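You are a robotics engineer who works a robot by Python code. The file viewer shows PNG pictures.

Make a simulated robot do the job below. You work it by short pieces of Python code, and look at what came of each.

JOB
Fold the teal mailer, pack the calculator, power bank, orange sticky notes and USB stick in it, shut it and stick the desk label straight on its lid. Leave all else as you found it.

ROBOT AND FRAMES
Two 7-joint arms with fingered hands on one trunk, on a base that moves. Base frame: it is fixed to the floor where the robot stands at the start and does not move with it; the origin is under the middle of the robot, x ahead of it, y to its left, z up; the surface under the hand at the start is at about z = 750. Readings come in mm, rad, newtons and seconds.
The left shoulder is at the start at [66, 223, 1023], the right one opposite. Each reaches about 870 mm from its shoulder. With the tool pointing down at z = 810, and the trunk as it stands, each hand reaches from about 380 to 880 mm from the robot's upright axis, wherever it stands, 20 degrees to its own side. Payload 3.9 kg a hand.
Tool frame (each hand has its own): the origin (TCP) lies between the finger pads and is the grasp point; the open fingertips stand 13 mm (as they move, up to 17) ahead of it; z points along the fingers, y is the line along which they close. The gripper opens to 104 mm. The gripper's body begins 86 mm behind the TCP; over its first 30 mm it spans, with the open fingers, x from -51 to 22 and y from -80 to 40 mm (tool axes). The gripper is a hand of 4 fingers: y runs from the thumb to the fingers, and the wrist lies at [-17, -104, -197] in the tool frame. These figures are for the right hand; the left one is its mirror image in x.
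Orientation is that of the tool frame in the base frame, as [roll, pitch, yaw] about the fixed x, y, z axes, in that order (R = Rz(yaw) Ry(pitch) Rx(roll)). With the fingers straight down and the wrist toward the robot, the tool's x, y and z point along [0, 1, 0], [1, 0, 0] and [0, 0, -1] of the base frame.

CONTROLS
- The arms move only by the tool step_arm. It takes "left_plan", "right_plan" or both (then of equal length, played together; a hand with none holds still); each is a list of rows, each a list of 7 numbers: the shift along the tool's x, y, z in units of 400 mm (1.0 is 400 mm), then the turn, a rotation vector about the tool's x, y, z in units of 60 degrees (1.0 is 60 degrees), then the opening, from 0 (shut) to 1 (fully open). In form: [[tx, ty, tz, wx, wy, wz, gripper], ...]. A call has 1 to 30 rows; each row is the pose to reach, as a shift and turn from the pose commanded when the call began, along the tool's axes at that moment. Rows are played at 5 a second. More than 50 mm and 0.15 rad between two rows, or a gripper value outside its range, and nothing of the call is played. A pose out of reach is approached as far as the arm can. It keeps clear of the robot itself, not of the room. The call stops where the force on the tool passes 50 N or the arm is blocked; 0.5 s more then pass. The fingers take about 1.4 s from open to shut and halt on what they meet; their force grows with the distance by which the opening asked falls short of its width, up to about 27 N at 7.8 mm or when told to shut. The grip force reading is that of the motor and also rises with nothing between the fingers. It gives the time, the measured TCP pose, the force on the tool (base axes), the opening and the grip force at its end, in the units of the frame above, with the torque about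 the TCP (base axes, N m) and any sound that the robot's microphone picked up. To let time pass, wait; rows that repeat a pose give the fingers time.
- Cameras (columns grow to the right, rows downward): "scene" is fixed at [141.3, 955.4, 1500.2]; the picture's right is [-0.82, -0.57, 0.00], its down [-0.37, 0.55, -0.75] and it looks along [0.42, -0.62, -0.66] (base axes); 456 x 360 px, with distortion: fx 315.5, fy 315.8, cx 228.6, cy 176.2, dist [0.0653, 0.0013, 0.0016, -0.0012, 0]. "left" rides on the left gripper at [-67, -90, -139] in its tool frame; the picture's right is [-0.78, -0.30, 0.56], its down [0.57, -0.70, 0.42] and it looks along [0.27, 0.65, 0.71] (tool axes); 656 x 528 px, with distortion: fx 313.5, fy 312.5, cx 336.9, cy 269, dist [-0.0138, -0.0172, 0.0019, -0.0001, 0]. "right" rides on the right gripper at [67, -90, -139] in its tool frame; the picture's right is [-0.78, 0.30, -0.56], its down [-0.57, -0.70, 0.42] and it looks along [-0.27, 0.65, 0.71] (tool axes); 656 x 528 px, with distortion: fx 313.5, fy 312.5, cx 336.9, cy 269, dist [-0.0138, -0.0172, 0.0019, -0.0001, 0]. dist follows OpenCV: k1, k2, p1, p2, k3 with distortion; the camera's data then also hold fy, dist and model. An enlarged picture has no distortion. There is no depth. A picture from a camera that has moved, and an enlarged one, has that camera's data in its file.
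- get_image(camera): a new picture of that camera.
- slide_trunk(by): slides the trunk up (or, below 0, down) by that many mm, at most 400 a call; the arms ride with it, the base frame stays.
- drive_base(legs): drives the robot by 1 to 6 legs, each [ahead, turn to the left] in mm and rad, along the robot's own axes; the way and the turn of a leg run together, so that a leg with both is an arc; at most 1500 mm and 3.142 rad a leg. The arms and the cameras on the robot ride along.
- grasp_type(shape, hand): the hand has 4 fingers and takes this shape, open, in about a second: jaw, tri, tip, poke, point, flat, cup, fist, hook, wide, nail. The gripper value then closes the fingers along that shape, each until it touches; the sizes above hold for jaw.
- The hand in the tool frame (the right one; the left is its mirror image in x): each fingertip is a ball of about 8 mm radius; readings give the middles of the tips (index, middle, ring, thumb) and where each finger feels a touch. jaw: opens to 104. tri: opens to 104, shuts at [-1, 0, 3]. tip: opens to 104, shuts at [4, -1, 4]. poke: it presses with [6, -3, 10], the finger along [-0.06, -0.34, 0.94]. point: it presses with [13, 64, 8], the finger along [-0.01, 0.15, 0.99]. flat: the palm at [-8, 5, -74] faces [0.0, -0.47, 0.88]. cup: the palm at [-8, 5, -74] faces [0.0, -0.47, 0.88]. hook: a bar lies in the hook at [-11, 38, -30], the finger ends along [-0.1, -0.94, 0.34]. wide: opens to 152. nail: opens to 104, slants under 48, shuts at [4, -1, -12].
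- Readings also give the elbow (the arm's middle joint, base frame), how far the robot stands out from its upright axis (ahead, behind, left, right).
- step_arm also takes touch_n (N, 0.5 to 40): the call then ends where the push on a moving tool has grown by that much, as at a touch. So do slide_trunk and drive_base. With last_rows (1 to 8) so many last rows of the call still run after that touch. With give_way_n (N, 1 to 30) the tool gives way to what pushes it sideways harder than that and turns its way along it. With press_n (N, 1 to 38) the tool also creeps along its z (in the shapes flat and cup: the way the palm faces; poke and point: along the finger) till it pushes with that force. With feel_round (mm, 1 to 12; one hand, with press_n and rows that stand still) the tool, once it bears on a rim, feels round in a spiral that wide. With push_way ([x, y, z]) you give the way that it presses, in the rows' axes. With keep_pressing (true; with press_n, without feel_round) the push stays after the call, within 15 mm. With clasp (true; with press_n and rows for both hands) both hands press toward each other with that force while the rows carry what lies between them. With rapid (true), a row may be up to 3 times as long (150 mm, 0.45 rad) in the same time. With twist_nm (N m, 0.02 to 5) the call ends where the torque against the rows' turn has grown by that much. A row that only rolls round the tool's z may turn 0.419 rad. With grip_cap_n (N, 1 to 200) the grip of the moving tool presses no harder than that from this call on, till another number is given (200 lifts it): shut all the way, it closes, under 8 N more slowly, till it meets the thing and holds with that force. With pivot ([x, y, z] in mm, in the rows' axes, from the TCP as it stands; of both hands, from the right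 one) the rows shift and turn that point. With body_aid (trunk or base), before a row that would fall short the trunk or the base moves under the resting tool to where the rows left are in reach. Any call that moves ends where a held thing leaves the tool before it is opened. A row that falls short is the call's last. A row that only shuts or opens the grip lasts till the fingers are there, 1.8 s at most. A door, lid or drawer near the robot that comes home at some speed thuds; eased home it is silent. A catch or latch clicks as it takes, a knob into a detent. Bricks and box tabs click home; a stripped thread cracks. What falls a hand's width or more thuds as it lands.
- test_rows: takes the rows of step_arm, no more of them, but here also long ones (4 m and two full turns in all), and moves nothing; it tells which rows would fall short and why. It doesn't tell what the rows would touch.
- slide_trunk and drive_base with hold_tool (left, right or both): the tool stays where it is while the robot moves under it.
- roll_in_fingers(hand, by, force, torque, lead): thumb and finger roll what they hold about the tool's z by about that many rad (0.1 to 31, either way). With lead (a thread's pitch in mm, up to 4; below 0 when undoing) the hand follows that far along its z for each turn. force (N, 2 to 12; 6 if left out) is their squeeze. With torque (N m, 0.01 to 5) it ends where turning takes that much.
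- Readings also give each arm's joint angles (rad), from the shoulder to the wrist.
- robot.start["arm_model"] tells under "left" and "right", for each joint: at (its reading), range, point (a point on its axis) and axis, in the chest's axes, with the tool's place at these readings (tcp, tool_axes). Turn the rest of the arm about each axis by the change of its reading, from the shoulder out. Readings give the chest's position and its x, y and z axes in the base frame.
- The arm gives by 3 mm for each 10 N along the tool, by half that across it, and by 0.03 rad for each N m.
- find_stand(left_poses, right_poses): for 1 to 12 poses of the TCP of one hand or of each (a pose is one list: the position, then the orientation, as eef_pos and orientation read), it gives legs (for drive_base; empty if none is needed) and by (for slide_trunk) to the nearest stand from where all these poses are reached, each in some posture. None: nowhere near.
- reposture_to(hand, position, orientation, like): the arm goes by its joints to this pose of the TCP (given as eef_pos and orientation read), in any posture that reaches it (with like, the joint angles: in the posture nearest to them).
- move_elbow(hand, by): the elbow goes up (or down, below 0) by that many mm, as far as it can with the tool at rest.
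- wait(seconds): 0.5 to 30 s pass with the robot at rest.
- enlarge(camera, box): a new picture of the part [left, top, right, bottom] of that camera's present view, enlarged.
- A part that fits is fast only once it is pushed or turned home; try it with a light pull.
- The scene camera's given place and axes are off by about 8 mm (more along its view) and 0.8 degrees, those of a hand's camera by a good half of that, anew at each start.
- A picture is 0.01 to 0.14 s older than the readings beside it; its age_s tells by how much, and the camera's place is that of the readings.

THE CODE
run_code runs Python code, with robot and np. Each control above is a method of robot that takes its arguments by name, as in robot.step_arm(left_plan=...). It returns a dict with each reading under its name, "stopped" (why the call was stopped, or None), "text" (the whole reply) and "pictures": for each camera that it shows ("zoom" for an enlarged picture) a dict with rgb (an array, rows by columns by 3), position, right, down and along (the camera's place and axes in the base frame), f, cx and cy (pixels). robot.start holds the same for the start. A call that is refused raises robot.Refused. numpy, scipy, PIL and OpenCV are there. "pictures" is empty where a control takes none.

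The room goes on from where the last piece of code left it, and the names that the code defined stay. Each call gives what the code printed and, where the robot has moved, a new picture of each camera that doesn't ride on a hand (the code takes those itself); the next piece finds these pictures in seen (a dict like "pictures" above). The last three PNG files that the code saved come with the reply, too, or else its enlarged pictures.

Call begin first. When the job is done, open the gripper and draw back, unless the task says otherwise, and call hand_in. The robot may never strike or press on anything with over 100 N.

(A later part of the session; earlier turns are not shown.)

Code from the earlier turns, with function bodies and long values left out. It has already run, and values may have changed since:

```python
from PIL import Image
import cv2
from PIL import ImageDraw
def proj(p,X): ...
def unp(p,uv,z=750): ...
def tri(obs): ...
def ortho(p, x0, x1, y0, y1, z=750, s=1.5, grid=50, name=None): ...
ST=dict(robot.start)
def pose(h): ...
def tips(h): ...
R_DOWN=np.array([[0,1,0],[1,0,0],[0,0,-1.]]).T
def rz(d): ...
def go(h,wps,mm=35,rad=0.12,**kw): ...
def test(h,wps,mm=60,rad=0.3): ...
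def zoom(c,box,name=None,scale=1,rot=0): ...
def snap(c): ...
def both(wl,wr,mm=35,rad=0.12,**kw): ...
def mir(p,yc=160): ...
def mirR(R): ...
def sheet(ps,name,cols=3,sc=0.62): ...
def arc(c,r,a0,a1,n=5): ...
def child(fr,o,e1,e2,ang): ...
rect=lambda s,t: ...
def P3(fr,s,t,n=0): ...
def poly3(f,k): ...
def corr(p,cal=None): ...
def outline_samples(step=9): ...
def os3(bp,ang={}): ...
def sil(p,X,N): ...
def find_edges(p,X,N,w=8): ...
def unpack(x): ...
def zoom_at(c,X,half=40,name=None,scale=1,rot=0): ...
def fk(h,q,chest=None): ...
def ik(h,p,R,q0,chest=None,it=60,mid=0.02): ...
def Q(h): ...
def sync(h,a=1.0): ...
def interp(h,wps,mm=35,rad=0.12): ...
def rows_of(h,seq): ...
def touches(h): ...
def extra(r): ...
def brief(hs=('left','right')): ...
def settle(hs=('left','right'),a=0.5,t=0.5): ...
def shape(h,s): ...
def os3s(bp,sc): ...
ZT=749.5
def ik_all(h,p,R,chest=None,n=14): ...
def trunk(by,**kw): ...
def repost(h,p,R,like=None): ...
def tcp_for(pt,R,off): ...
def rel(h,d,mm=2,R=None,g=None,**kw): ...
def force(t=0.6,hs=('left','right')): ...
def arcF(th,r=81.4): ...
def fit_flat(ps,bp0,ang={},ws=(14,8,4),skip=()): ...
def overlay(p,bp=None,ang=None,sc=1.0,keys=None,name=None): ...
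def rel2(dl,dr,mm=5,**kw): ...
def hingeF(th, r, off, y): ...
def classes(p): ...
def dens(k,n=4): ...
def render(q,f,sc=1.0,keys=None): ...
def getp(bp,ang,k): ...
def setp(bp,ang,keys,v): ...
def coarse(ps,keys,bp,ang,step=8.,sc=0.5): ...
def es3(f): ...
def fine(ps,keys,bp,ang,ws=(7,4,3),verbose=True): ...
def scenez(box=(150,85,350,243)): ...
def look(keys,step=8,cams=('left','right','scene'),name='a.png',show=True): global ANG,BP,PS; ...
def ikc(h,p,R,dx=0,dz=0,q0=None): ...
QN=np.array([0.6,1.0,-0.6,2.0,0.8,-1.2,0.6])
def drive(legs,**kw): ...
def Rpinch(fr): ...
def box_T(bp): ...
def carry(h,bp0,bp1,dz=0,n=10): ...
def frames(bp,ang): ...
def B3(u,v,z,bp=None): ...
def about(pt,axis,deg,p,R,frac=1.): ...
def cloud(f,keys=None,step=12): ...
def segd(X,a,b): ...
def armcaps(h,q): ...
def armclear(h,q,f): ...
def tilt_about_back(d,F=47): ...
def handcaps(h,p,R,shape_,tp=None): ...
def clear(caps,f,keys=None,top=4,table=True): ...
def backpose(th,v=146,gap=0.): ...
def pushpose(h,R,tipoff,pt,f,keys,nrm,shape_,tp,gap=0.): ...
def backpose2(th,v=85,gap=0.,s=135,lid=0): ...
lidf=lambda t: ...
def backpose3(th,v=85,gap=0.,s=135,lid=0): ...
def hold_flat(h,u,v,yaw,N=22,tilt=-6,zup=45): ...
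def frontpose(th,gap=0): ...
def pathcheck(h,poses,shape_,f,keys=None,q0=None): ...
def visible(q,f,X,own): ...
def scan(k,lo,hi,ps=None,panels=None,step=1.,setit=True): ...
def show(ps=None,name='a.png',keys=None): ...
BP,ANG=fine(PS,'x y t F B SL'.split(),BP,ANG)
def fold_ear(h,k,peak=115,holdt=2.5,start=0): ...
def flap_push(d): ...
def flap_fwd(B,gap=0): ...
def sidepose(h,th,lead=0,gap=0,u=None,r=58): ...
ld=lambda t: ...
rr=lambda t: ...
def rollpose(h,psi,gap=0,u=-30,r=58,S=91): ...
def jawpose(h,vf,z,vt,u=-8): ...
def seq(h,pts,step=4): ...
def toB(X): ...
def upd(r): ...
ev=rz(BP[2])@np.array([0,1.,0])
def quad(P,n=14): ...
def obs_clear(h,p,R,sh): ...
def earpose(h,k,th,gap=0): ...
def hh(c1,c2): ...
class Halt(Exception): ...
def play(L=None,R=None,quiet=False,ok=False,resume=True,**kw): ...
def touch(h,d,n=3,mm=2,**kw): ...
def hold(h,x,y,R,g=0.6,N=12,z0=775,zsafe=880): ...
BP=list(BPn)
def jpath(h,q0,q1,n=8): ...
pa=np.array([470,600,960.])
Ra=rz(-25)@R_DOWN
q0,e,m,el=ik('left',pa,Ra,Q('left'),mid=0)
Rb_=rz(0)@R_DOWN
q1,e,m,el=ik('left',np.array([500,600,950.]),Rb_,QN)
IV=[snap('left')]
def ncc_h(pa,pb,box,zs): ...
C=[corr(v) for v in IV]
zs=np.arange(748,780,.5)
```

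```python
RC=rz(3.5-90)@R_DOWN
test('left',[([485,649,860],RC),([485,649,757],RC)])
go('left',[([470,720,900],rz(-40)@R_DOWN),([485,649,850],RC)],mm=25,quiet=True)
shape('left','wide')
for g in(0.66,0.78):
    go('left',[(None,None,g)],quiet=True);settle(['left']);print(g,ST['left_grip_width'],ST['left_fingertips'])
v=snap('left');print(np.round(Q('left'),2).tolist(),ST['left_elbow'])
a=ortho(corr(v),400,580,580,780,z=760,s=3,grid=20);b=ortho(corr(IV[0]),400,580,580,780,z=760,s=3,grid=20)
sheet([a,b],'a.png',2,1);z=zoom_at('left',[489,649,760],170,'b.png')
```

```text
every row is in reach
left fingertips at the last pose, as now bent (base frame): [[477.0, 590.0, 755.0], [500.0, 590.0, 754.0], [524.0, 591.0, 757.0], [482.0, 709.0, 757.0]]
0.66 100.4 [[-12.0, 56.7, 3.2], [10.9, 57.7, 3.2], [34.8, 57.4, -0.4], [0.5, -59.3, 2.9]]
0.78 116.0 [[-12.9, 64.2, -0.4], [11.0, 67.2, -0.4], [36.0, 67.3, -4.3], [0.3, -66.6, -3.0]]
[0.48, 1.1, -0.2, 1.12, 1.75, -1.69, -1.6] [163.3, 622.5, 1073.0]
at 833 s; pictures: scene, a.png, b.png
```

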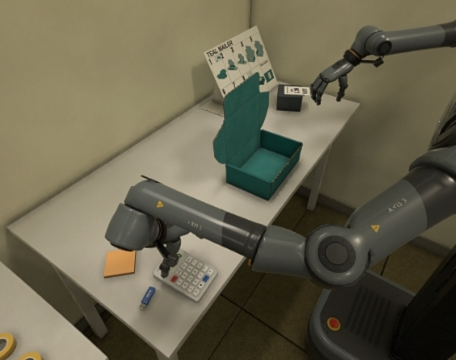

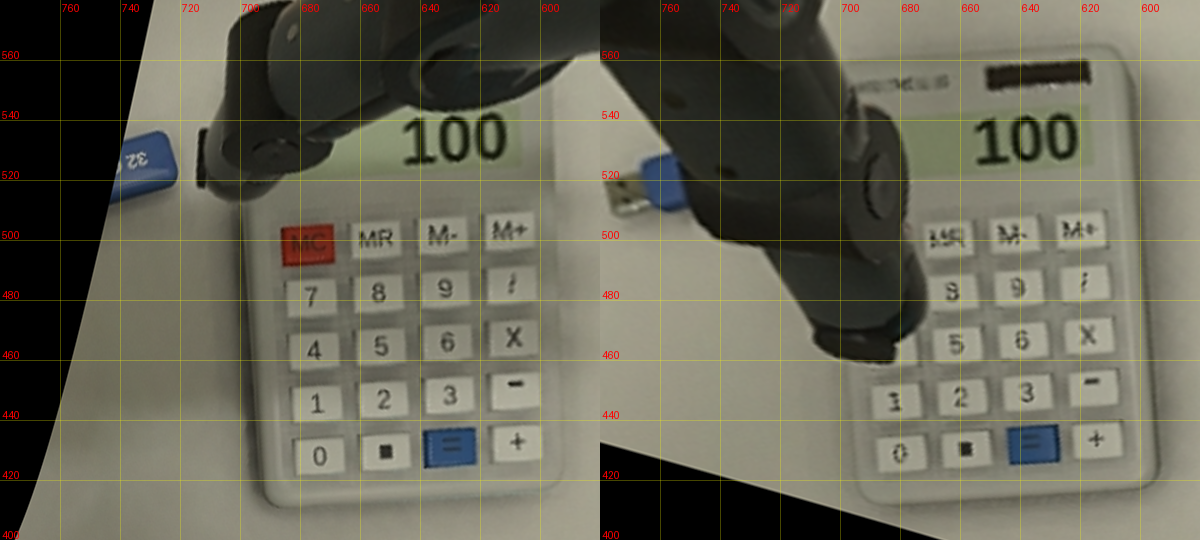

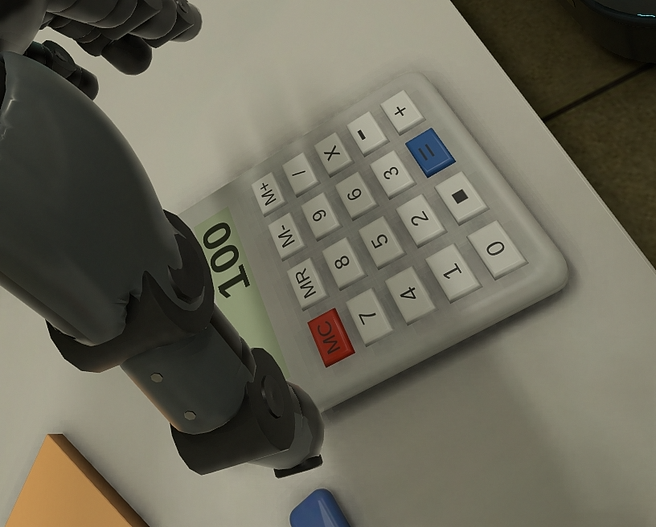

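```python
go('left',[([485,648.3,785],RC,0.77)],mm=15,quiet=True);settle(['left'])
r=touch('left',[0,0,-19],n=2.5)
go('left',[(None,None,0.725)],quiet=True);force(hs=['left'])
r=touch('left',[0,0,-10],n=2,mm=1);rel('left',[0,0,1.5],quiet=True);force(hs=['left'])
zoom_at('left',[489,660,760],150,'a.png')
```

```text
L p [484.4 649.8 765.9] d [-0.1  1.   0. ] F [-0.3  1.3  0.5] w 109.1 gf 0.0 
t 841.1 STOP: stopped in row 7 (left hand): the force on the tool changed by as much as was asked; the commanded pose now li 
  L p [485.4 649.  760.3] d [0. 0. 0.] F [-0.4  0.1  0.8] w 109.7 gf 0.0 {'mid': [500.2, 583.4, 749.2]}
  L p [485.7 650.1 763. ] d [0.3 1.1 1.2] F [-0.1  0.  -1. ] w 111.8 gf 0.0
at 842 s; pictures: scene, a.png
```

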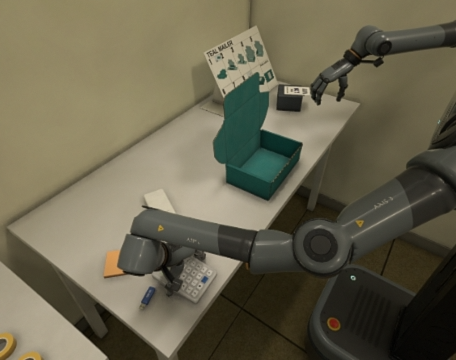

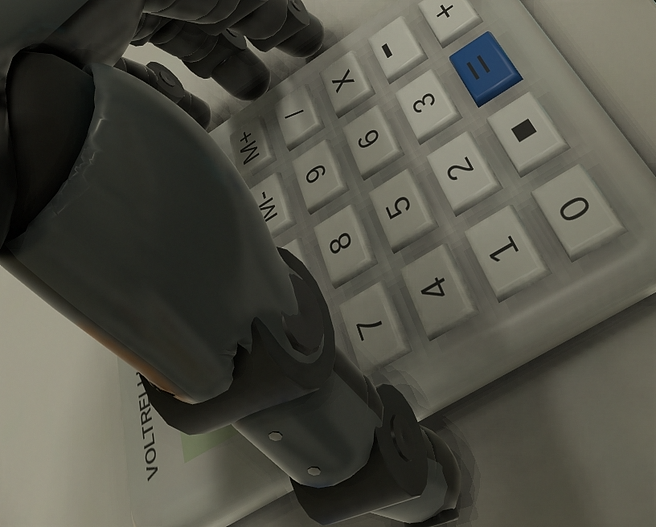

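```python
go('left',[(None,None,0)],grip_cap_n=15);force(hs=['left']);HOLDING=True
rel('left',[0,0,25],mm=4);force(1,hs=['left']);print(ST['left_ft_torque'])
zoom_at('left',[489,660,785],170,'a.png');zoom_at('scene',[489,650,775],45,'b.png',1.5)
```

```text
t 843.5  
  L p [485.8 649.8 763.1] d [0.4 0.8 1.3] F [ 0.1 -0.2  0.5] w 100.8 gf 8.6 {'mid': [499.7, 602.4, 758.3], 'th': [482.2, 702.9, 766.4]}
  L p [485.5 650.  763.9] d [0.1 1.  2.1] F [-0.6  0.3  2.8] w 98.1 gf 14.7 {'idx': [476.1, 601.0, 765.9], 'mid': [500.0, 602.0, 759.7], 'ring': [522.9, 604.2, 763.8], 'th': [481.5, 700.8, 766.2]}
t 845.8  
  L p [485.5 648.9 786.4] d [ 0.1 -0.1 -0.4] F [ 1.  -0.7 -1.5] w 92.5 gf 14.8 {'idx': [475.5, 600.4, 786.3], 'mid': [499.8, 601.8, 782.4], 'ring': [521.6, 603.7, 785.0], 'th': [482.6, 701.9, 788.7]}
  L p [485.5 648.8 786.1] d [ 0.1 -0.2 -0.7] F [ 0.3 -0.1 -1.6] w 92.5 gf 15.5 {'idx': [476.8, 599.9, 786.4], 'mid': [500.0, 602.9, 782.1], 'ring': [522.0, 604.2, 785.0], 'th': [483.2, 701.3, 789.1]}
[-0.03, 0.03, 0.02]
at 847 s; pictures: scene, a.png, b.png
```

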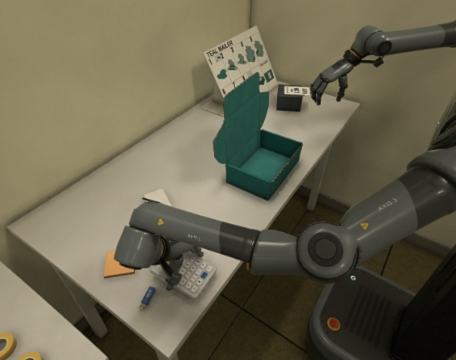

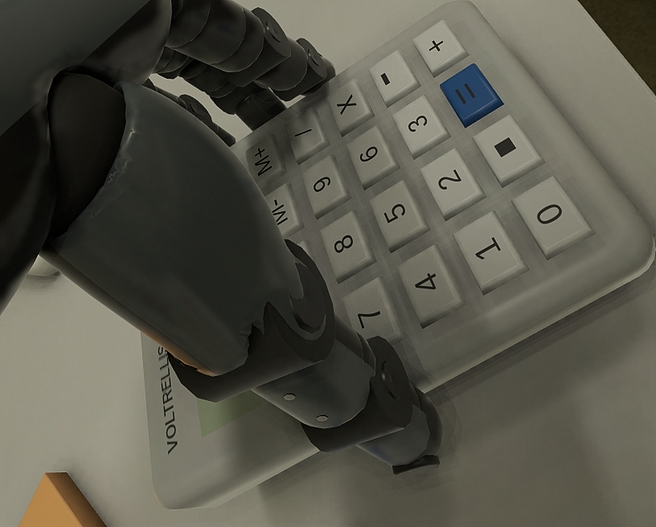

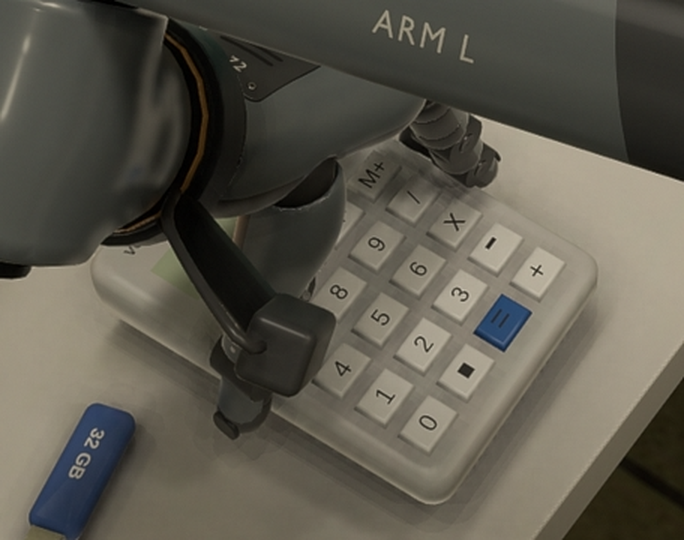

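```python
za=zoom_at('left',[489,660,785],170);zb=zoom_at('scene',[489,650,775],45)
P={}
for nm,u1,u2 in(('0',(551,213),(428,422)),('+',(438,45),(536,269)),('=',(470,94),(502,319)),('4',(425,282),(343,368)),('9',(360,180),(378,243)),('X',(345,105),(454,220))):
    X,e=tri([(corr(za),u1),(corr(zb),(np.array(u2)+.5)/1.5-.5)]);P[nm]=X;print(nm,X,np.round(e,1))
print(unp(corr(za),[[640,235],[655,260],[600,150],[480,20],[155,480],[145,380],[200,500],[500,352]],P['4'][2]-6))
```

```text
0 [426.9 681.5 791.2] [0.9 0.9]
+ [431.6 618.9 790.2] [0.3 0.3]
= [430.3 639.5 789.3] [0. 0.]
4 [460.  683.4 794.4] [1. 1.]
9 [473.  645.7 795.6] [5.8 5.8]
X [464.9 620.5 792.7] [0.2 0.2]
[[413.5 692.6 788.4]
 [413.8 698.4 788.4]
 [410.5 671.7 788.4]
 [417.5 618.6 788.4]
 [560.  694.2 788.4]
 [561.9 665.8 788.4]
 [543.8 703.7 788.4]
 [451.8 701.8 788.4]]
at 847 s; pictures: 951_zoom.png, 953_zoom.png
```

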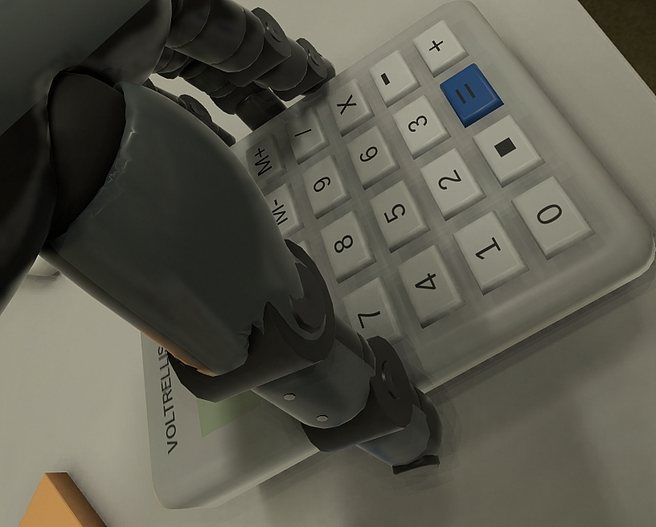

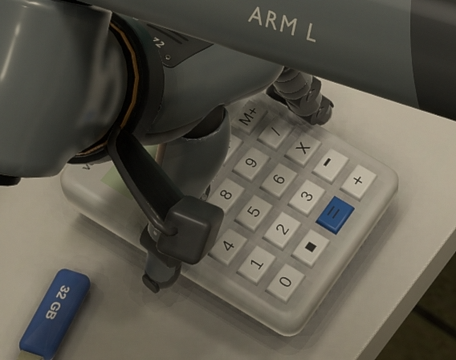

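```python
RBX=rz(BP[2]-90.5)@R_DOWN
go('left',[([485,649,885],RC),(B3(-20,200,885),RBX),(B3(-10,-30,885),RBX),(B3(2,-32,862),RBX)],mm=14,quiet=True);force(hs=['left']);settle(['left'])
print(np.round(Q('left'),2).tolist())
look('x y t F B LID',step=0,show=False)
p,R=pose('left');print(toB(p))
sheet([overlay(PS[0],keys=['base','F','B','IL','IR']),overlay(PS[1],keys=['base','F','B','IL','IR'])],'a.png',2,1)
```

```text
L p [527.  134.2 860.8] d [ 0.3  0.4 -1.2] F [ 0.2 -0.6 -1.3] w 95.7 gf 15.0 {'idx': [515.8, 85.8, 858.1], 'mid': [539.2, 85.6, 856.8], 'ring': [562.4, 86.9, 860.0], 'th': [526.2, 186.7, 861.4]}
[0.83, 0.49, -0.76, 1.59, 1.3, -1.28, -0.61]
fit x=523.6 y=165.2 t=1.3 F=86.6 B=85.8 LID=0.4 [33, 135, 117] 0.54
[  2.8 -31.1 111.3]
at 859 s; pictures: scene, a.png
```

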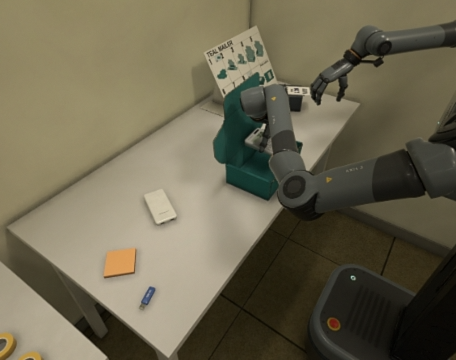

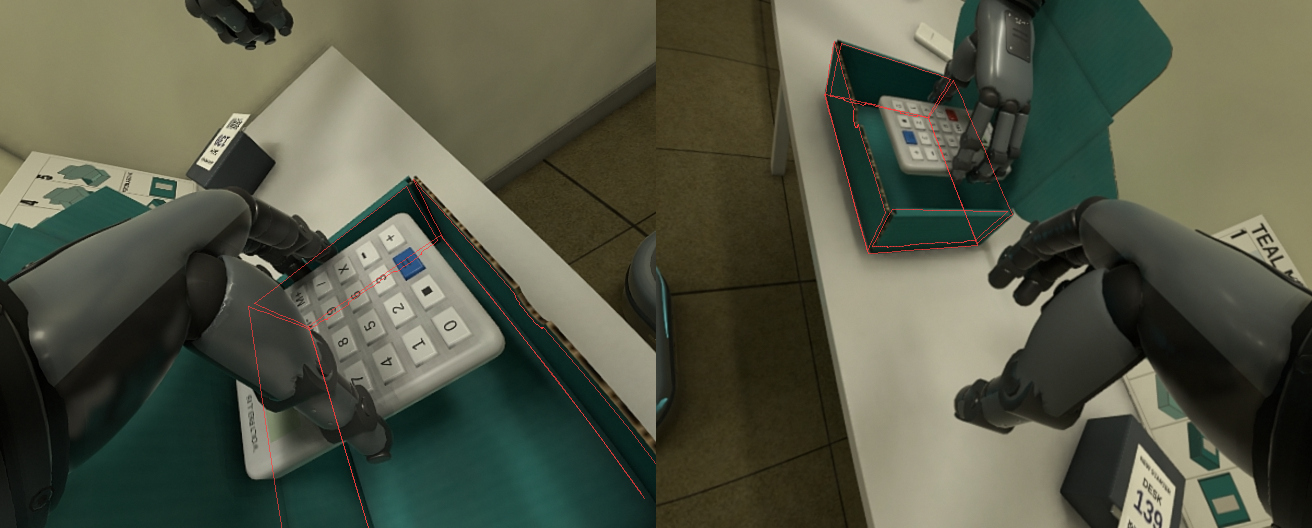

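```python
print(toB(unp(corr(PS[0]),[[420,224],[490,315],[248,465],[238,390]],pose('left')[0][2]+1)))
r=touch('left',[0,0,-104],n=3,mm=4);force(hs=['left']);print(toB(pose('left')[0]))
sheet([snap('left'),zoom_at('right',B3(0,-30,770),110)],'a.png',2,1)
```

```text
[[-69.9 -59.1 112.3]
 [-69.9   4.2 112.3]
 [ 77.    8.  112.3]
 [ 78.6 -35.8 112.3]]
t 864.4 STOP: stopped in row 25 (left hand): the force on the tool changed by as much as was asked; the commanded pose now l 
  L p [528.2 133.6 768.7] d [0. 0. 0.] F [ 0.6 -0.1 -0.8] w 98.2 gf 14.8 {'idx': [517.5, 85.9, 768.4], 'mid': [540.0, 87.0, 764.0], 'ring': [563.2, 87.4, 768.3], 'th': [526.9, 185.0, 770.0]}
  L p [528.3 133.5 768.6] d [ 0.1 -0.1 -0.1] F [-0.6  0.4 -0.3] w 97.9 gf 14.4 {'idx': [517.3, 85.2, 768.5], 'mid': [539.7, 87.2, 764.9], 'ring': [563.4, 88.0, 767.7], 'th': [526.0, 185.7, 770.1]}
[  4.  -31.8  19.1]
at 865 s; pictures: scene, a.png
```

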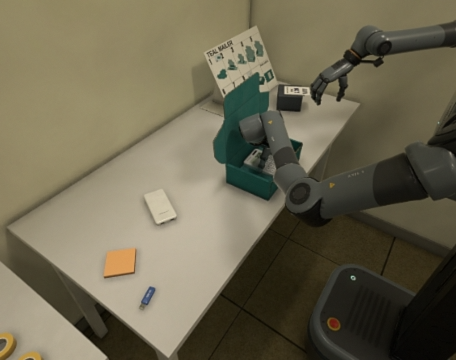

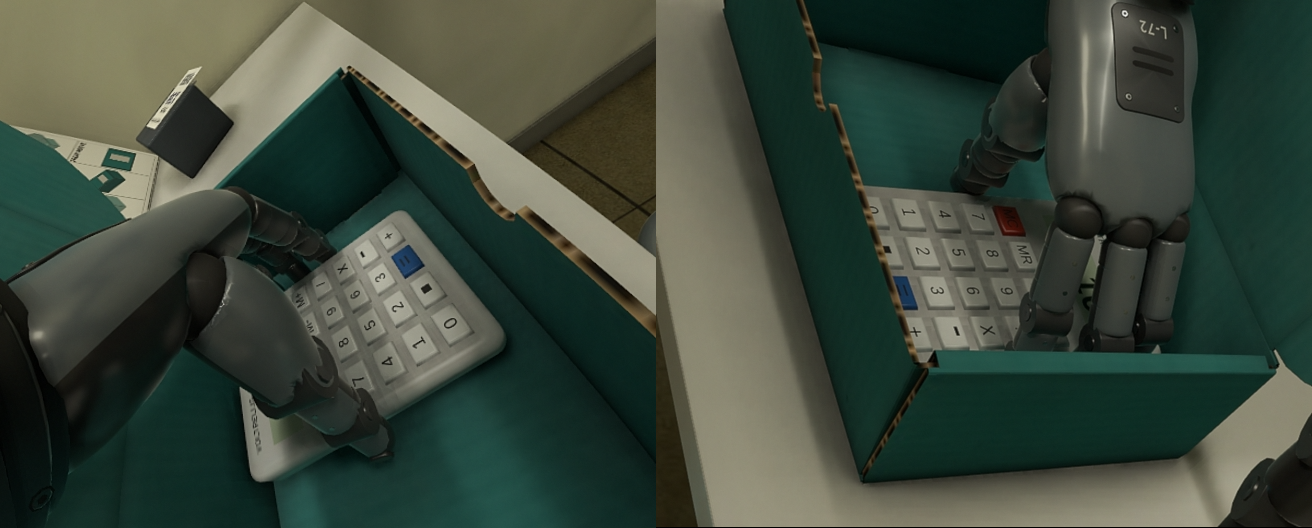

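```python
rel('left',[0,0,-2.5],mm=1,quiet=True);force(hs=['left'])
HOLDING=False
go('left',[(None,None,0.67),(None,None,0.70),(None,None,0.73),(None,None,0.73)],grip_cap_n=200,quiet=True);force(hs=['left'])
rel('left',[0,0,40],mm=6,quiet=True);rel('left',[-10,60,80],mm=15,quiet=True);settle(['left'])
look('x y t F B LID',step=0,show=False)
def orthoB(p,z,s=2.6,ur=95,vr=135):
    q=corr(p);us=ur-(np.arange(int(2*ur*s))+.5)/s;vs=vr-(np.arange(int(2*vr*s))+.5)/s;U,V=np.meshgrid(us,vs,indexing='ij')
    X=np.c_[U.ravel(),V.ravel(),np.zeros(U.size)]@rz(BP[2]).T+[BP[0],BP[1],ZT+z];uv=proj(q,X).astype(np.float32)
    I=Image.fromarray(cv2.remap(p['rgb'].astype(np.uint8),uv[:,0].reshape(U.shape),uv[:,1].reshape(U.shape),cv2.INTER_CUBIC));D=ImageDraw.Draw(I,'RGBA')
    for u in range(-80,81,20):D.line([(0,(ur-u)*s),(I.width,(ur-u)*s)],fill=(255,255,0,60));D.text((2,(ur-u)*s-11),str(u),fill=(255,80,80,255))
    for v in range(-120,121,20):D.line([((vr-v)*s,0),((vr-v)*s,I.height)],fill=(255,255,0,60));D.text(((vr-v)*s+2,2),str(v),fill=(255,80,80,255))
    return I
sheet([orthoB(PS[0],12),orthoB(PS[1],12)],'a.png',2,1)
```

```text
L p [528.5 133.9 769. ] d [0.3 0.3 2.8] F [ 1.3 -1.6  4.8] w 100.1 gf 14.3 {'idx': [517.8, 85.8, 768.3], 'mid': [540.7, 87.2, 764.2], 'ring': [563.5, 88.5, 769.0], 'th': [527.2, 186.7, 769.5]}
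  L p [528.6 133.5 769.5] d [ 0.4 -0.1  3.3] F [-0.1 -0.1 -0.6] w 109.4 gf 0.1 
fit x=523.5 y=165.5 t=1.2 F=85.8 B=86.1 LID=0.1 [50, 117, 119] 0.47
at 874 s; pictures: scene, a.png
```

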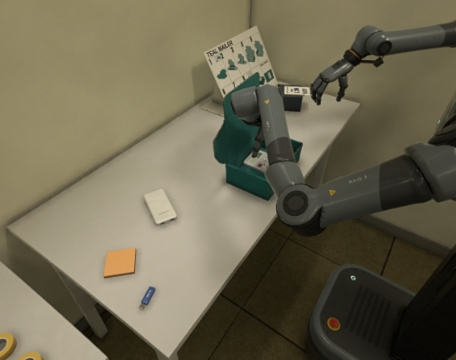

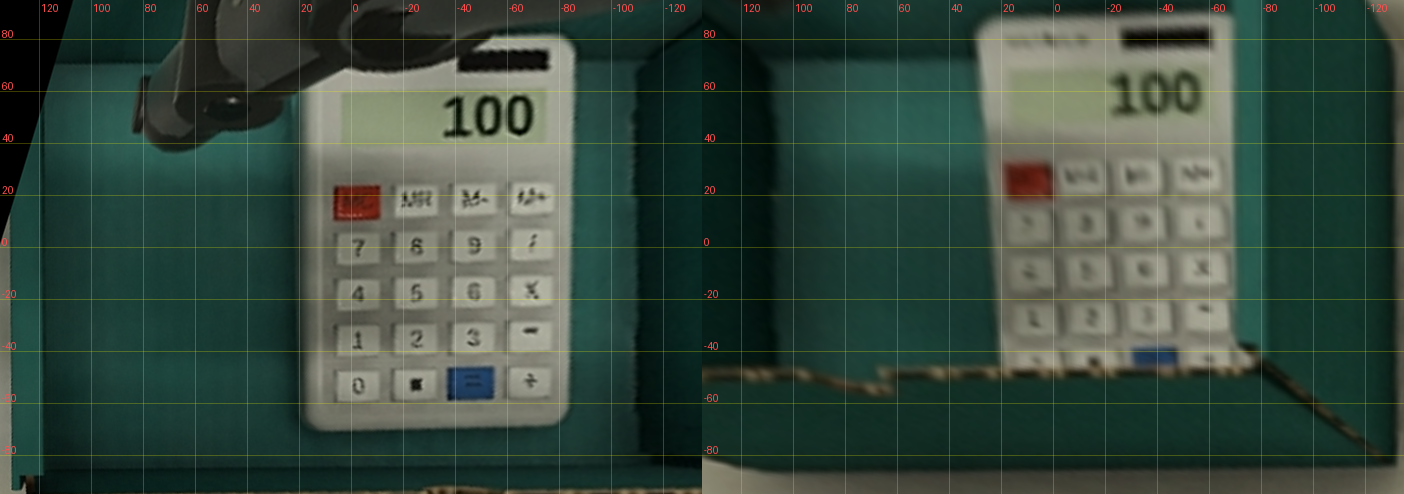

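```python
shape('left','jaw');RBX=rz(BP[2]-90)@R_DOWN
go('left',[(B3(-5,52,880),RBX,0.25)],mm=15,quiet=True)
go('left',[(B3(-5,56,768),RBX,0.25)],mm=10,quiet=True,touch_n=3);settle(['left']);print(toB(tips('left')))
ev=rz(BP[2])@np.array([0,1.,0]);eu=rz(BP[2])@np.array([1.,0,0])
for d in(14,16):
    rel('left',-ev*d,mm=2,quiet=True,touch_n=5);force(hs=['left'])
look('x y t',step=0,show=False);sheet([orthoB(PS[0],12),PS[0]],'a.png',2,1)
```

```text
t 880.6 STOP: stopped in row 12 (left hand): the force on the tool changed by as much as was asked; the commanded pose now l 
  L p [517.  221.3 772.6] d [0. 0. 0.] F [0.2 0.8 2. ] w 27.1 gf 0.1 {'mid': [529.7, 185.9, 769.8]}
Traceback (most recent call last):
  File "code117", line 4, in <module>
    go('left',[(B3(-5,56,768),RBX,0.25)],mm=10,quiet=True,touch_n=3);settle(['left']);print(toB(tips('left')))
    ~~^^^^^^^^^^^^^^^^^^^^^^^^^^^^^^^^^^^^^^^^^^^^^^^^^^^^^^^^^^^^^^
  File "code5", line 62, in go
    return play(**{('L' if h=='left' else 'R'):s},**kw)
  File "code106", line 15, in play
    raise Halt(st or extra(r))
Halt: stopped in row 12 (left hand): the force on the tool changed by as much as was asked; the commanded pose now lies on the row's line, as far along as the tool got
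at 881 s; pictures: scene
```

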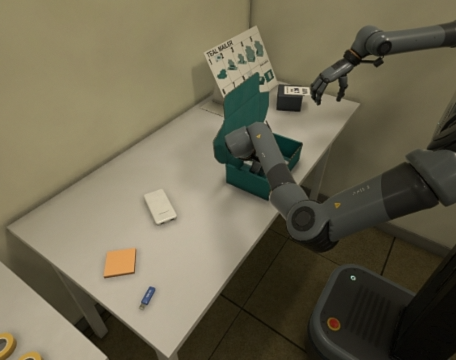

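```python
ev=rz(BP[2])@np.array([0,1.,0]);eu=rz(BP[2])@np.array([1.,0,0])
go('left',[(B3(-5,65,774),RBX),(B3(-5,65,768),RBX)],mm=4,quiet=True,touch_n=4)
go('left',[(B3(-5,34,768),RBX)],mm=2,quiet=True,touch_n=5);force(hs=['left'])
go('left',[(B3(-5,45,770),RBX),(B3(-10,50,880),RBX)],mm=12,quiet=True)
look('x y t F B',step=0,show=False);sheet([orthoB(PS[0],14),PS[0]],'a.png',2,1)
```

```text
L p [518.6 199.5 766.8] d [ 0.8  0.1 -1.2] F [0.7 0.5 0. ] w 26.9 gf 0.0 {'mid': [530.7, 157.9, 768.7]}
fit x=523.8 y=165.8 t=1.6 F=86.7 B=86.1 [50, 120, 116] 0.43
at 889 s; pictures: scene, a.png
```

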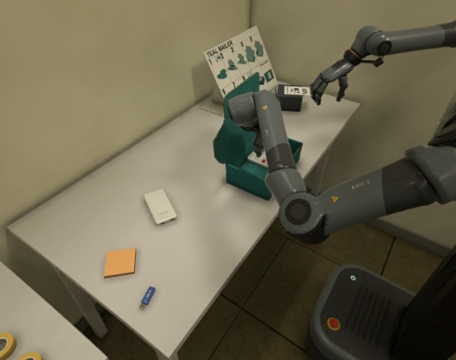

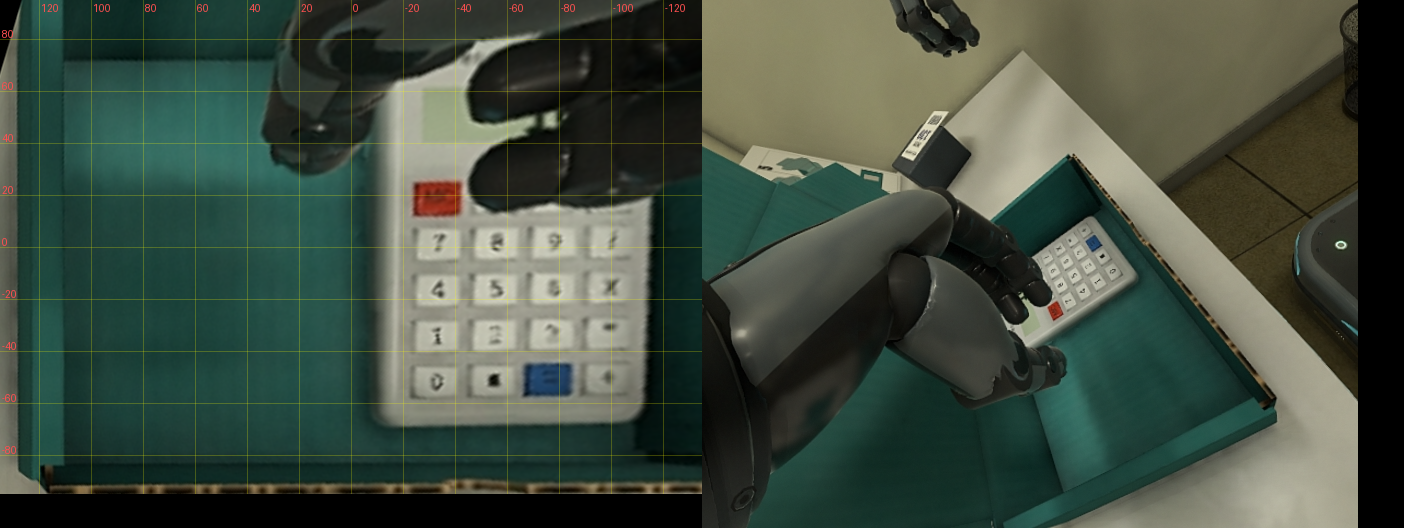

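```python
both([(B3(-30,300,900),rz(-70)@R_DOWN,0.8),([450,560,960],rz(-60)@R_DOWN)],[([400,-130,980],rz(30)@R_DOWN)],mm=25,quiet=True)
trunk(-90);drive([[120,0]]);settle(a=1);brief()
look('x y t F B LID',step=3,cams=('left','right'),show=False)
RPB=rz(-117.8)@R_DOWN
print(ikc('left',[712,514,765],RPB)[1:],ikc('left',[712,514,850],RPB)[1:])
test('left',[([690,540,860],rz(-100)@R_DOWN),([709,516,830],RPB),([709,516,765],RPB)]);
```

```text
trunk None [-38.2, 161.2, 1078.4] 
drive None [80.2, 155.4, -0.006] 
  L p [566.8 559.6 869.5] d [0. 0. 0.] F [0.  0.4 1.1] w 82.4 gf 0.1 
  R p [ 518.5 -131.   889.2] d [0. 0. 0.] F [-0.5  0.1 -0.4] w 63.8 gf 0.0 
fit x=523.9 y=164.9 t=2.8 F=87.8 B=86.1 LID=-2.6 [80, 39] 0.35
(np.float64(18.26121709630128), 0.15889677786634615, array([ 447.1,  461.4, 1047.3])) (np.float64(0.677023862179489), 0.06568569554579362, array([ 446.1,  475.7, 1080.6]))
left hand would fall short: row 6, 7 (row 6: the arm is stretched; short by 12.0 mm and 0.0 rad; the last pose is in reach with the trunk moved by -50.0 mm; with body_aid the robot looks for a place from which the rows are in reach)
left fingertips at the last pose, as now bent (base frame): [[677.0, 478.0, 760.0], [696.0, 468.0, 760.0], [716.0, 457.0, 763.0], [733.0, 560.0, 762.0]]
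at 897 s; pictures: scene
```

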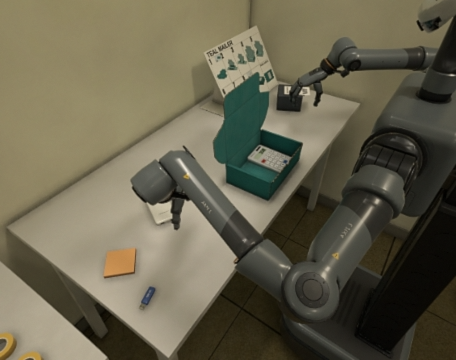

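```python
go('right',[([480,-130,920],None)],quiet=True)
drive([[50,0]])
go('left',[([640,610,880],rz(-70)@R_DOWN,0.8)],mm=25,quiet=True);settle(a=1)
v1=snap('left')
go('left',[([700,535,850],RPB,0.8)],mm=25,quiet=True);settle(['left']);v2=snap('left');print(np.round(Q('left'),2).tolist())
sheet([ortho(corr(v),610,810,430,600,z=762,s=3,grid=20) for v in(v1,v2)],'a.png',2,1)
```

```text
t 897.8  right hand out of reach, approached as far as the arm can: row 2 (row 2: joint 1, 4 at its end (1 is at the shoulder); short by 13.0 mm and 0.0 rad)
  R p [ 492.3 -130.5  910.4] d [0. 0. 0.] F [ 0.9  0.7 -0.2] w 63.8 gf 0.1 
Traceback (most recent call last):
  File "code120", line 2, in <module>
    go('right',[([480,-130,920],None)],quiet=True)
    ~~^^^^^^^^^^^^^^^^^^^^^^^^^^^^^^^^^^^^^^^^^^^^
  File "code5", line 62, in go
    return play(**{('L' if h=='left' else 'R'):s},**kw)
  File "code106", line 15, in play
    raise Halt(st or extra(r))
Halt: right hand out of reach, approached as far as the arm can: row 2 (row 2: joint 1, 4 at its end (1 is at the shoulder); short by 13.0 mm and 0.0 rad)
at 898 s; pictures: scene
```

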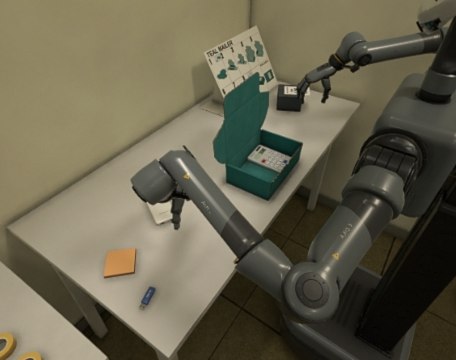

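```python
drive([[50,0]])
go('left',[([640,610,880],rz(-70)@R_DOWN,0.8)],mm=25,quiet=True);settle(a=1)
v1=snap('left')
go('left',[([700,535,850],RPB,0.8)],mm=25,quiet=True);settle(['left']);v2=snap('left');print(np.round(Q('left'),2).tolist())
sheet([ortho(corr(v),610,810,430,600,z=762,s=3,grid=20) for v in(v1,v2)],'a.png',2,1)
```

```text
drive None [130.2, 162.8, -0.004] 
[0.92, 1.07, -0.58, 1.15, 1.9, -1.93, -1.73]
at 903 s; pictures: scene, a.png
```

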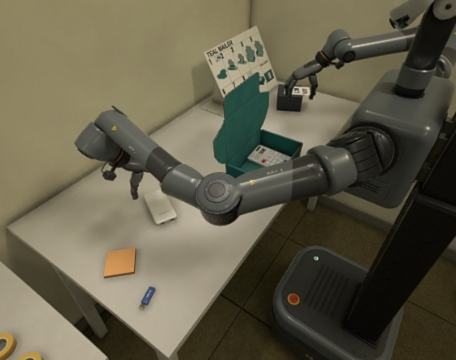

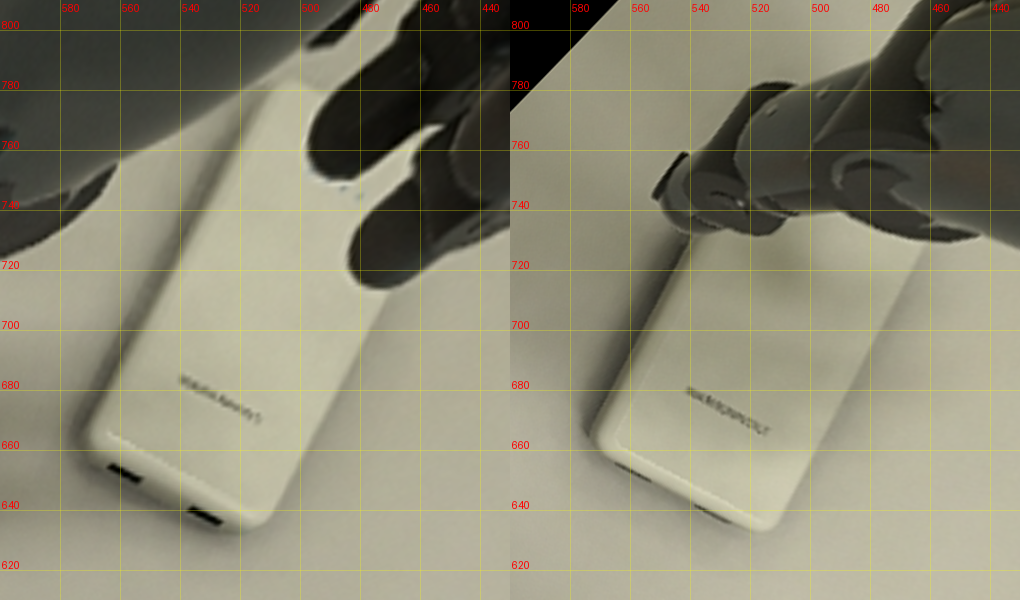

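```python
RPB=rz(-117.5)@R_DOWN
go('left',[([702.6,513.5,790],RPB,0.8)],mm=12,quiet=True);settle(['left'])
r=touch('left',[0,0,-32],n=2.5);rel('left',[0,0,1.5],quiet=True)
go('left',[(None,None,0)],grip_cap_n=18);force(hs=['left']);HOLDING=True
rel('left',[0,0,25],mm=4,quiet=True);force(1,hs=['left']);print(ST['left_ft_torque'])
v=snap('left');sheet([v,ortho(corr(v),610,810,430,600,z=762+24,s=2.64,grid=20)],'a.png',2,1)
```

```text
t 908.8 STOP: stopped in row 15 (left hand): the force on the tool changed by as much as was asked; the commanded pose now l 
  L p [702.5 514.4 763.5] d [0. 0. 0.] F [ 0.9 -0.4  0.1] w 82.5 gf 0.0 {'mid': [689.6, 465.0, 750.9]}
t 910.9  
  L p [702.8 513.9 763.6] d [ 0.3 -0.5 -1.4] F [-0.3  0.3  0. ] w 62.1 gf 17.7 {'idx': [677.6, 488.6, 759.3], 'mid': [697.3, 479.9, 759.6], 'ring': [716.7, 469.3, 761.3], 'th': [718.1, 543.7, 759.8]}
  L p [702.8 513.9 763.6] d [ 0.3 -0.5 -1.4] F [0.8 0.  1.2] w 61.6 gf 18.1 {'idx': [678.1, 488.8, 760.1], 'mid': [697.3, 479.5, 759.4], 'ring': [717.0, 468.6, 761.9], 'th': [718.7, 543.6, 760.3]}
  L p [702.  511.7 789.8] d [-0.5 -2.7 -0.2] F [ 0.5 -0.4 -2.3] w 61.6 gf 17.4 {'idx': [677.4, 486.3, 785.7], 'mid': [696.4, 476.1, 786.2], 'ring': [715.9, 466.6, 788.0], 'th': [719.0, 541.0, 786.2]}
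[0.01, -0.02, -0.03]
at 914 s; pictures: scene, a.png
```

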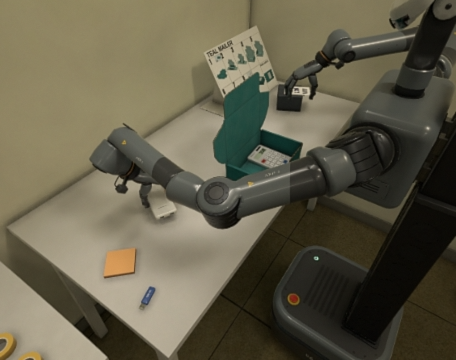

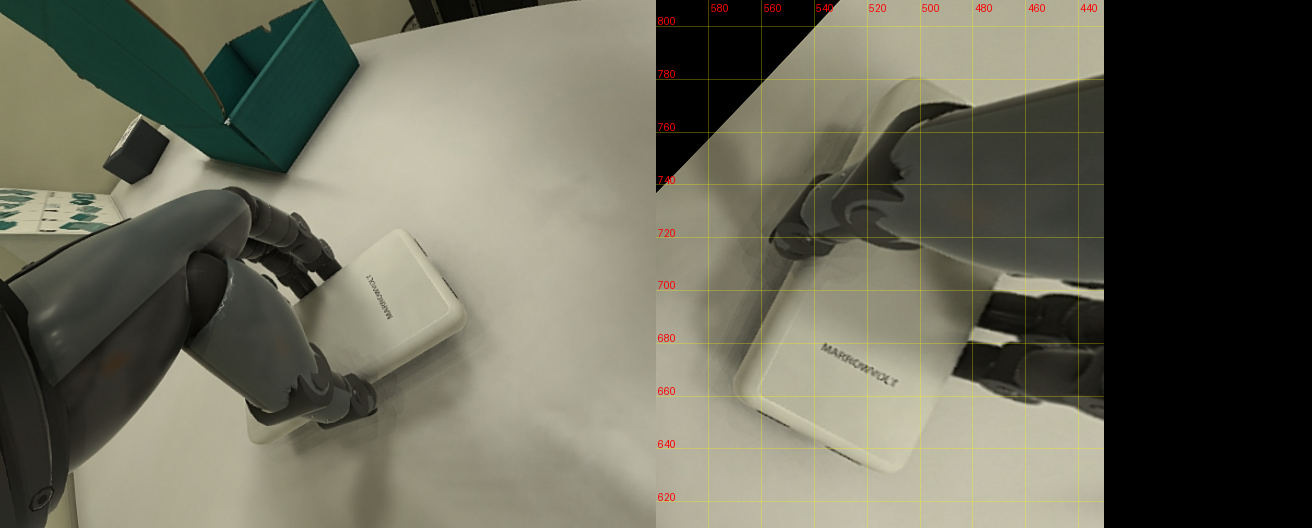

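```python
BP=[523,163,1.5]
W=[([690,520,880],RPB),([560,520,885],rz(-90)@R_DOWN),([500,400,885],rz(-88)@R_DOWN)]
test('left',W+[(B3(-12,52,885),None),(B3(1,52,766),None)])
go('left',W,mm=14,quiet=True);settle(['left'])
look('x y t F B LID',step=3,cams=('left','right'),show=False)
RBX=rz(BP[2]-90)@R_DOWN
go('left',[(B3(-14,200,880),RBX),(B3(-12,52,875),RBX),(B3(1,52,860),RBX)],mm=14,quiet=True);settle(['left'])
look('x y t F B LID',step=0,cams=('left','right'));print(toB(pose('left')[0]))
```

```text
every row is in reach
left fingertips at the last pose, as now bent (base frame): [[515.0, 174.0, 760.0], [536.0, 175.0, 760.0], [558.0, 176.0, 764.0], [523.0, 254.0, 761.0]]
fit x=516.2 y=167.6 t=1.6 F=89.6 B=82.1 LID=5.2 [159, 6] 0.78
fit x=524.9 y=167.4 t=0.8 F=84.7 B=84.0 LID=4.2 [59, 30] 0.49
[ -7.   50.7 109.2]
at 925 s; pictures: scene, a.png
```

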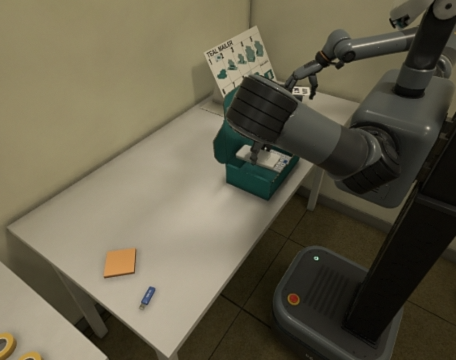

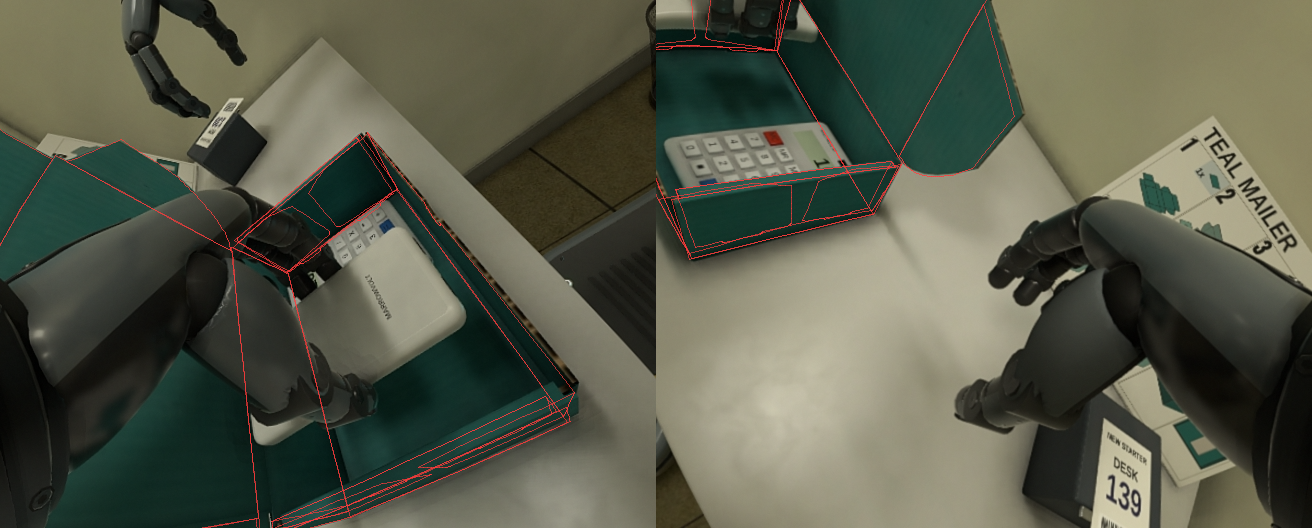

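```python
ANG.update(F=86.5,B=85.7,LID=0.5)
BP,ANG=fine(PS,'x y t DR LID'.split(),[521,166,1.3],ANG)
print(toB(pose('left')[0]))
sheet([orthoB(PS[0],1.6,ur=100,vr=140),orthoB(PS[0],84,ur=100,vr=140)],'a.png',2,1)
```

```text
fit x=525.2 y=167.3 t=0.2 DR=-0.4 LID=1.1 [63, 26] 0.46
[ -7.9  50.7 109.2]
at 925 s; pictures: a.png
```

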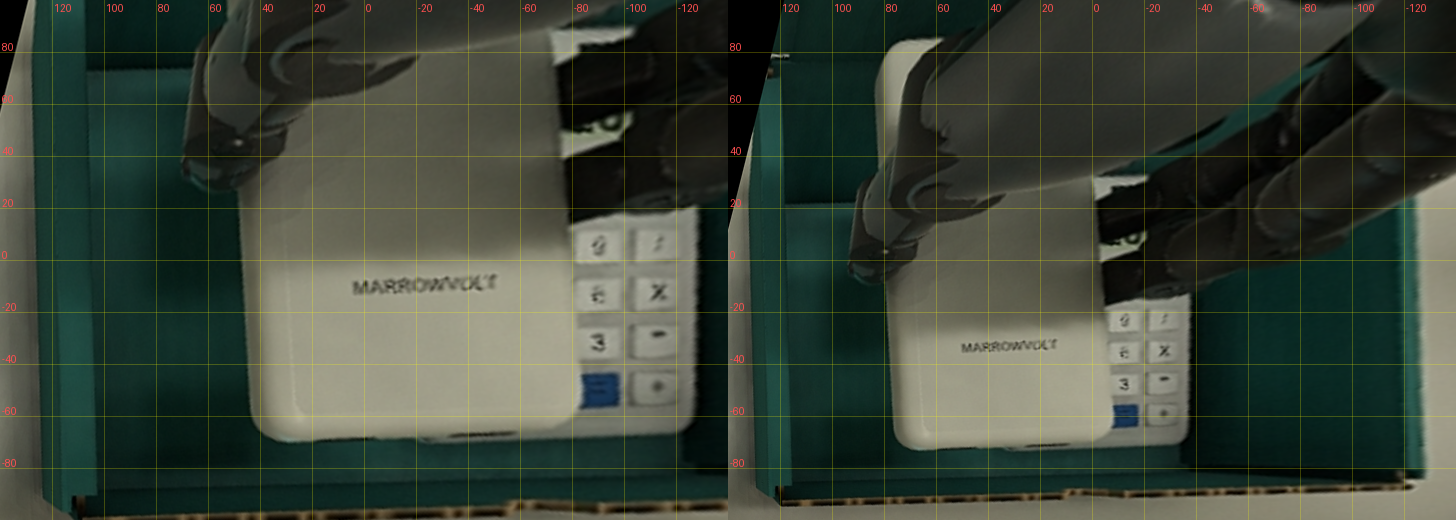

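```python
BP=[520,167,1.5];RBX=rz(BP[2]-90.5)@R_DOWN
go('left',[(B3(1,50,850),RBX)],mm=5,quiet=True)
r=touch('left',[0,0,-90],n=3.5,mm=4);force(hs=['left']);print(toB(pose('left')[0]))
v=snap('left');sheet([v,orthoB(v,15)],'a.png',2,1)
```

```text
t 929.3  left hand out of reach, approached as far as the arm can: row 14 (row 14: joint 1, 2 at its end (1 is at the shoulder); short by 6.0 mm and 0.0 rad)
  L p [518.  219.4 799.1] d [0. 0. 0.] F [ 0.2  0.5 -1.7] w 60.5 gf 18.0 {'idx': [508.8, 186.2, 795.1], 'mid': [530.2, 186.5, 795.2], 'ring': [552.0, 186.4, 795.5], 'th': [517.9, 254.9, 795.9]}
  L p [518.1 219.3 799.2] d [ 0.1 -0.1  0.1] F [-0.2  0.2 -1.5] w 60.5 gf 18.0 {'idx': [508.1, 185.3, 795.2], 'mid': [529.7, 186.3, 794.9], 'ring': [551.6, 186.7, 796.5], 'th': [517.6, 254.6, 795.3]}
[-0.5 52.3 49.7]
at 930 s; pictures: scene, a.png
```

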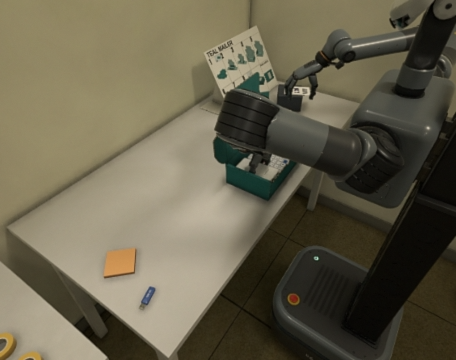

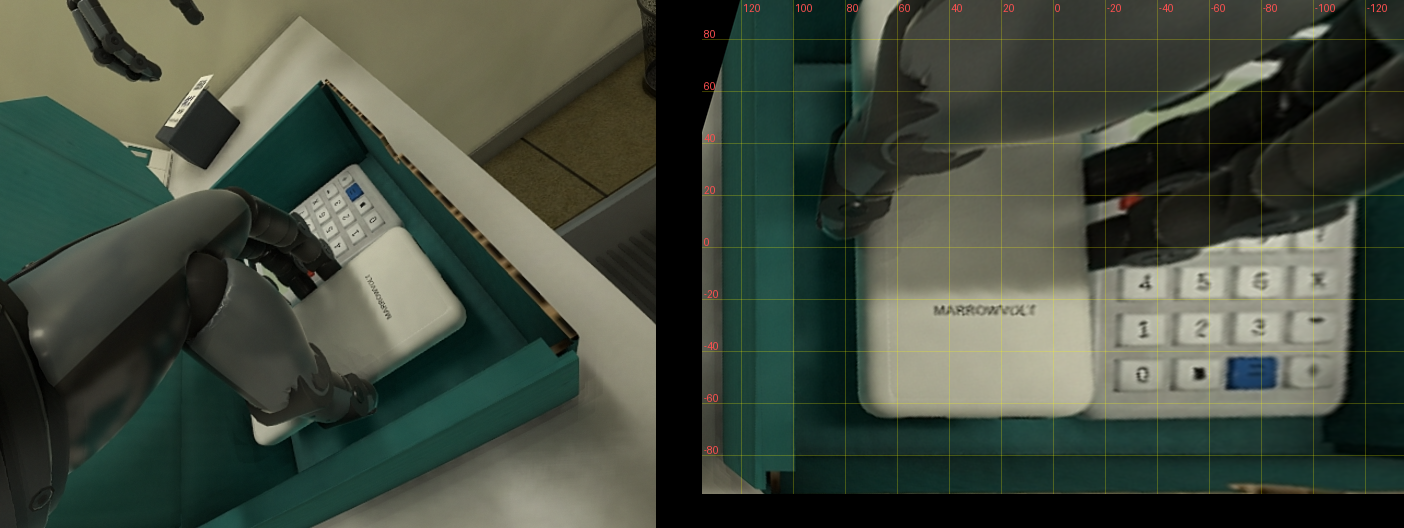

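```python
print(np.round(Q('left'),2).tolist(),ST['left_elbow'])
trunk(-37,touch_n=3.5);force();print(toB(pose('left')[0]))
```

```text
[-1.15, 2.57, 1.02, 2.28, 2.19, -0.35, -0.65] [380.2, 554.2, 1208.5]
trunk the force on the tool changed by as much as was asked; the commanded pose is now the measured one [130.4, 160.1, 1042.0] stopped: the force on the tool changed by as much as was asked; the commanded pose is now the measured one
  L p [517.9 219.2 767.5] d [ 0.  -0.2  0.1] F [-0.2  0.1 -0.2] w 60.5 gf 18.3 {'idx': [508.5, 184.9, 764.4], 'mid': [529.3, 186.0, 764.0], 'ring': [551.6, 186.7, 765.5], 'th': [517.3, 253.7, 763.1]}
  R p [ 540.9 -130.6  879.7] d [0.  0.5 0.4] F [-0.1 -0.1 -0.1] w 63.8 gf 0.2 
[-0.7 52.2 18. ]
at 933 s; pictures: scene
```

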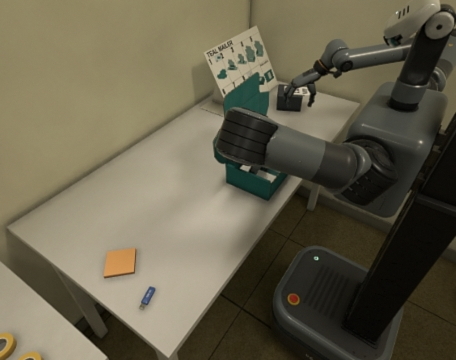

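```python
HOLDING=False
go('left',[(None,None,0.62),(None,None,0.66),(None,None,0.68),(None,None,0.68)],grip_cap_n=200,quiet=True);force(hs=['left'])
rel('left',[0,0,35],mm=6,quiet=True);trunk(70)
v=snap('left');sheet([v,orthoB(v,15)],'a.png',2,1)
print(np.round(Q('left'),2).tolist(),ST['left_elbow'],toB(pose('left')[0]))
```

```text
L p [517.9 219.1 767.4] d [ 0.  -0.3  0. ] F [ 0.  -0.5 -0.2] w 70.5 gf 0.1 
trunk None [132.3, 159.2, 1112.5] 
[-1.1, 2.49, 1.08, 2.31, 2.24, -0.45, -0.64] [361.8, 563.6, 1255.9] [  0.3  52.1 121.2]
at 938 s; pictures: scene, a.png
```

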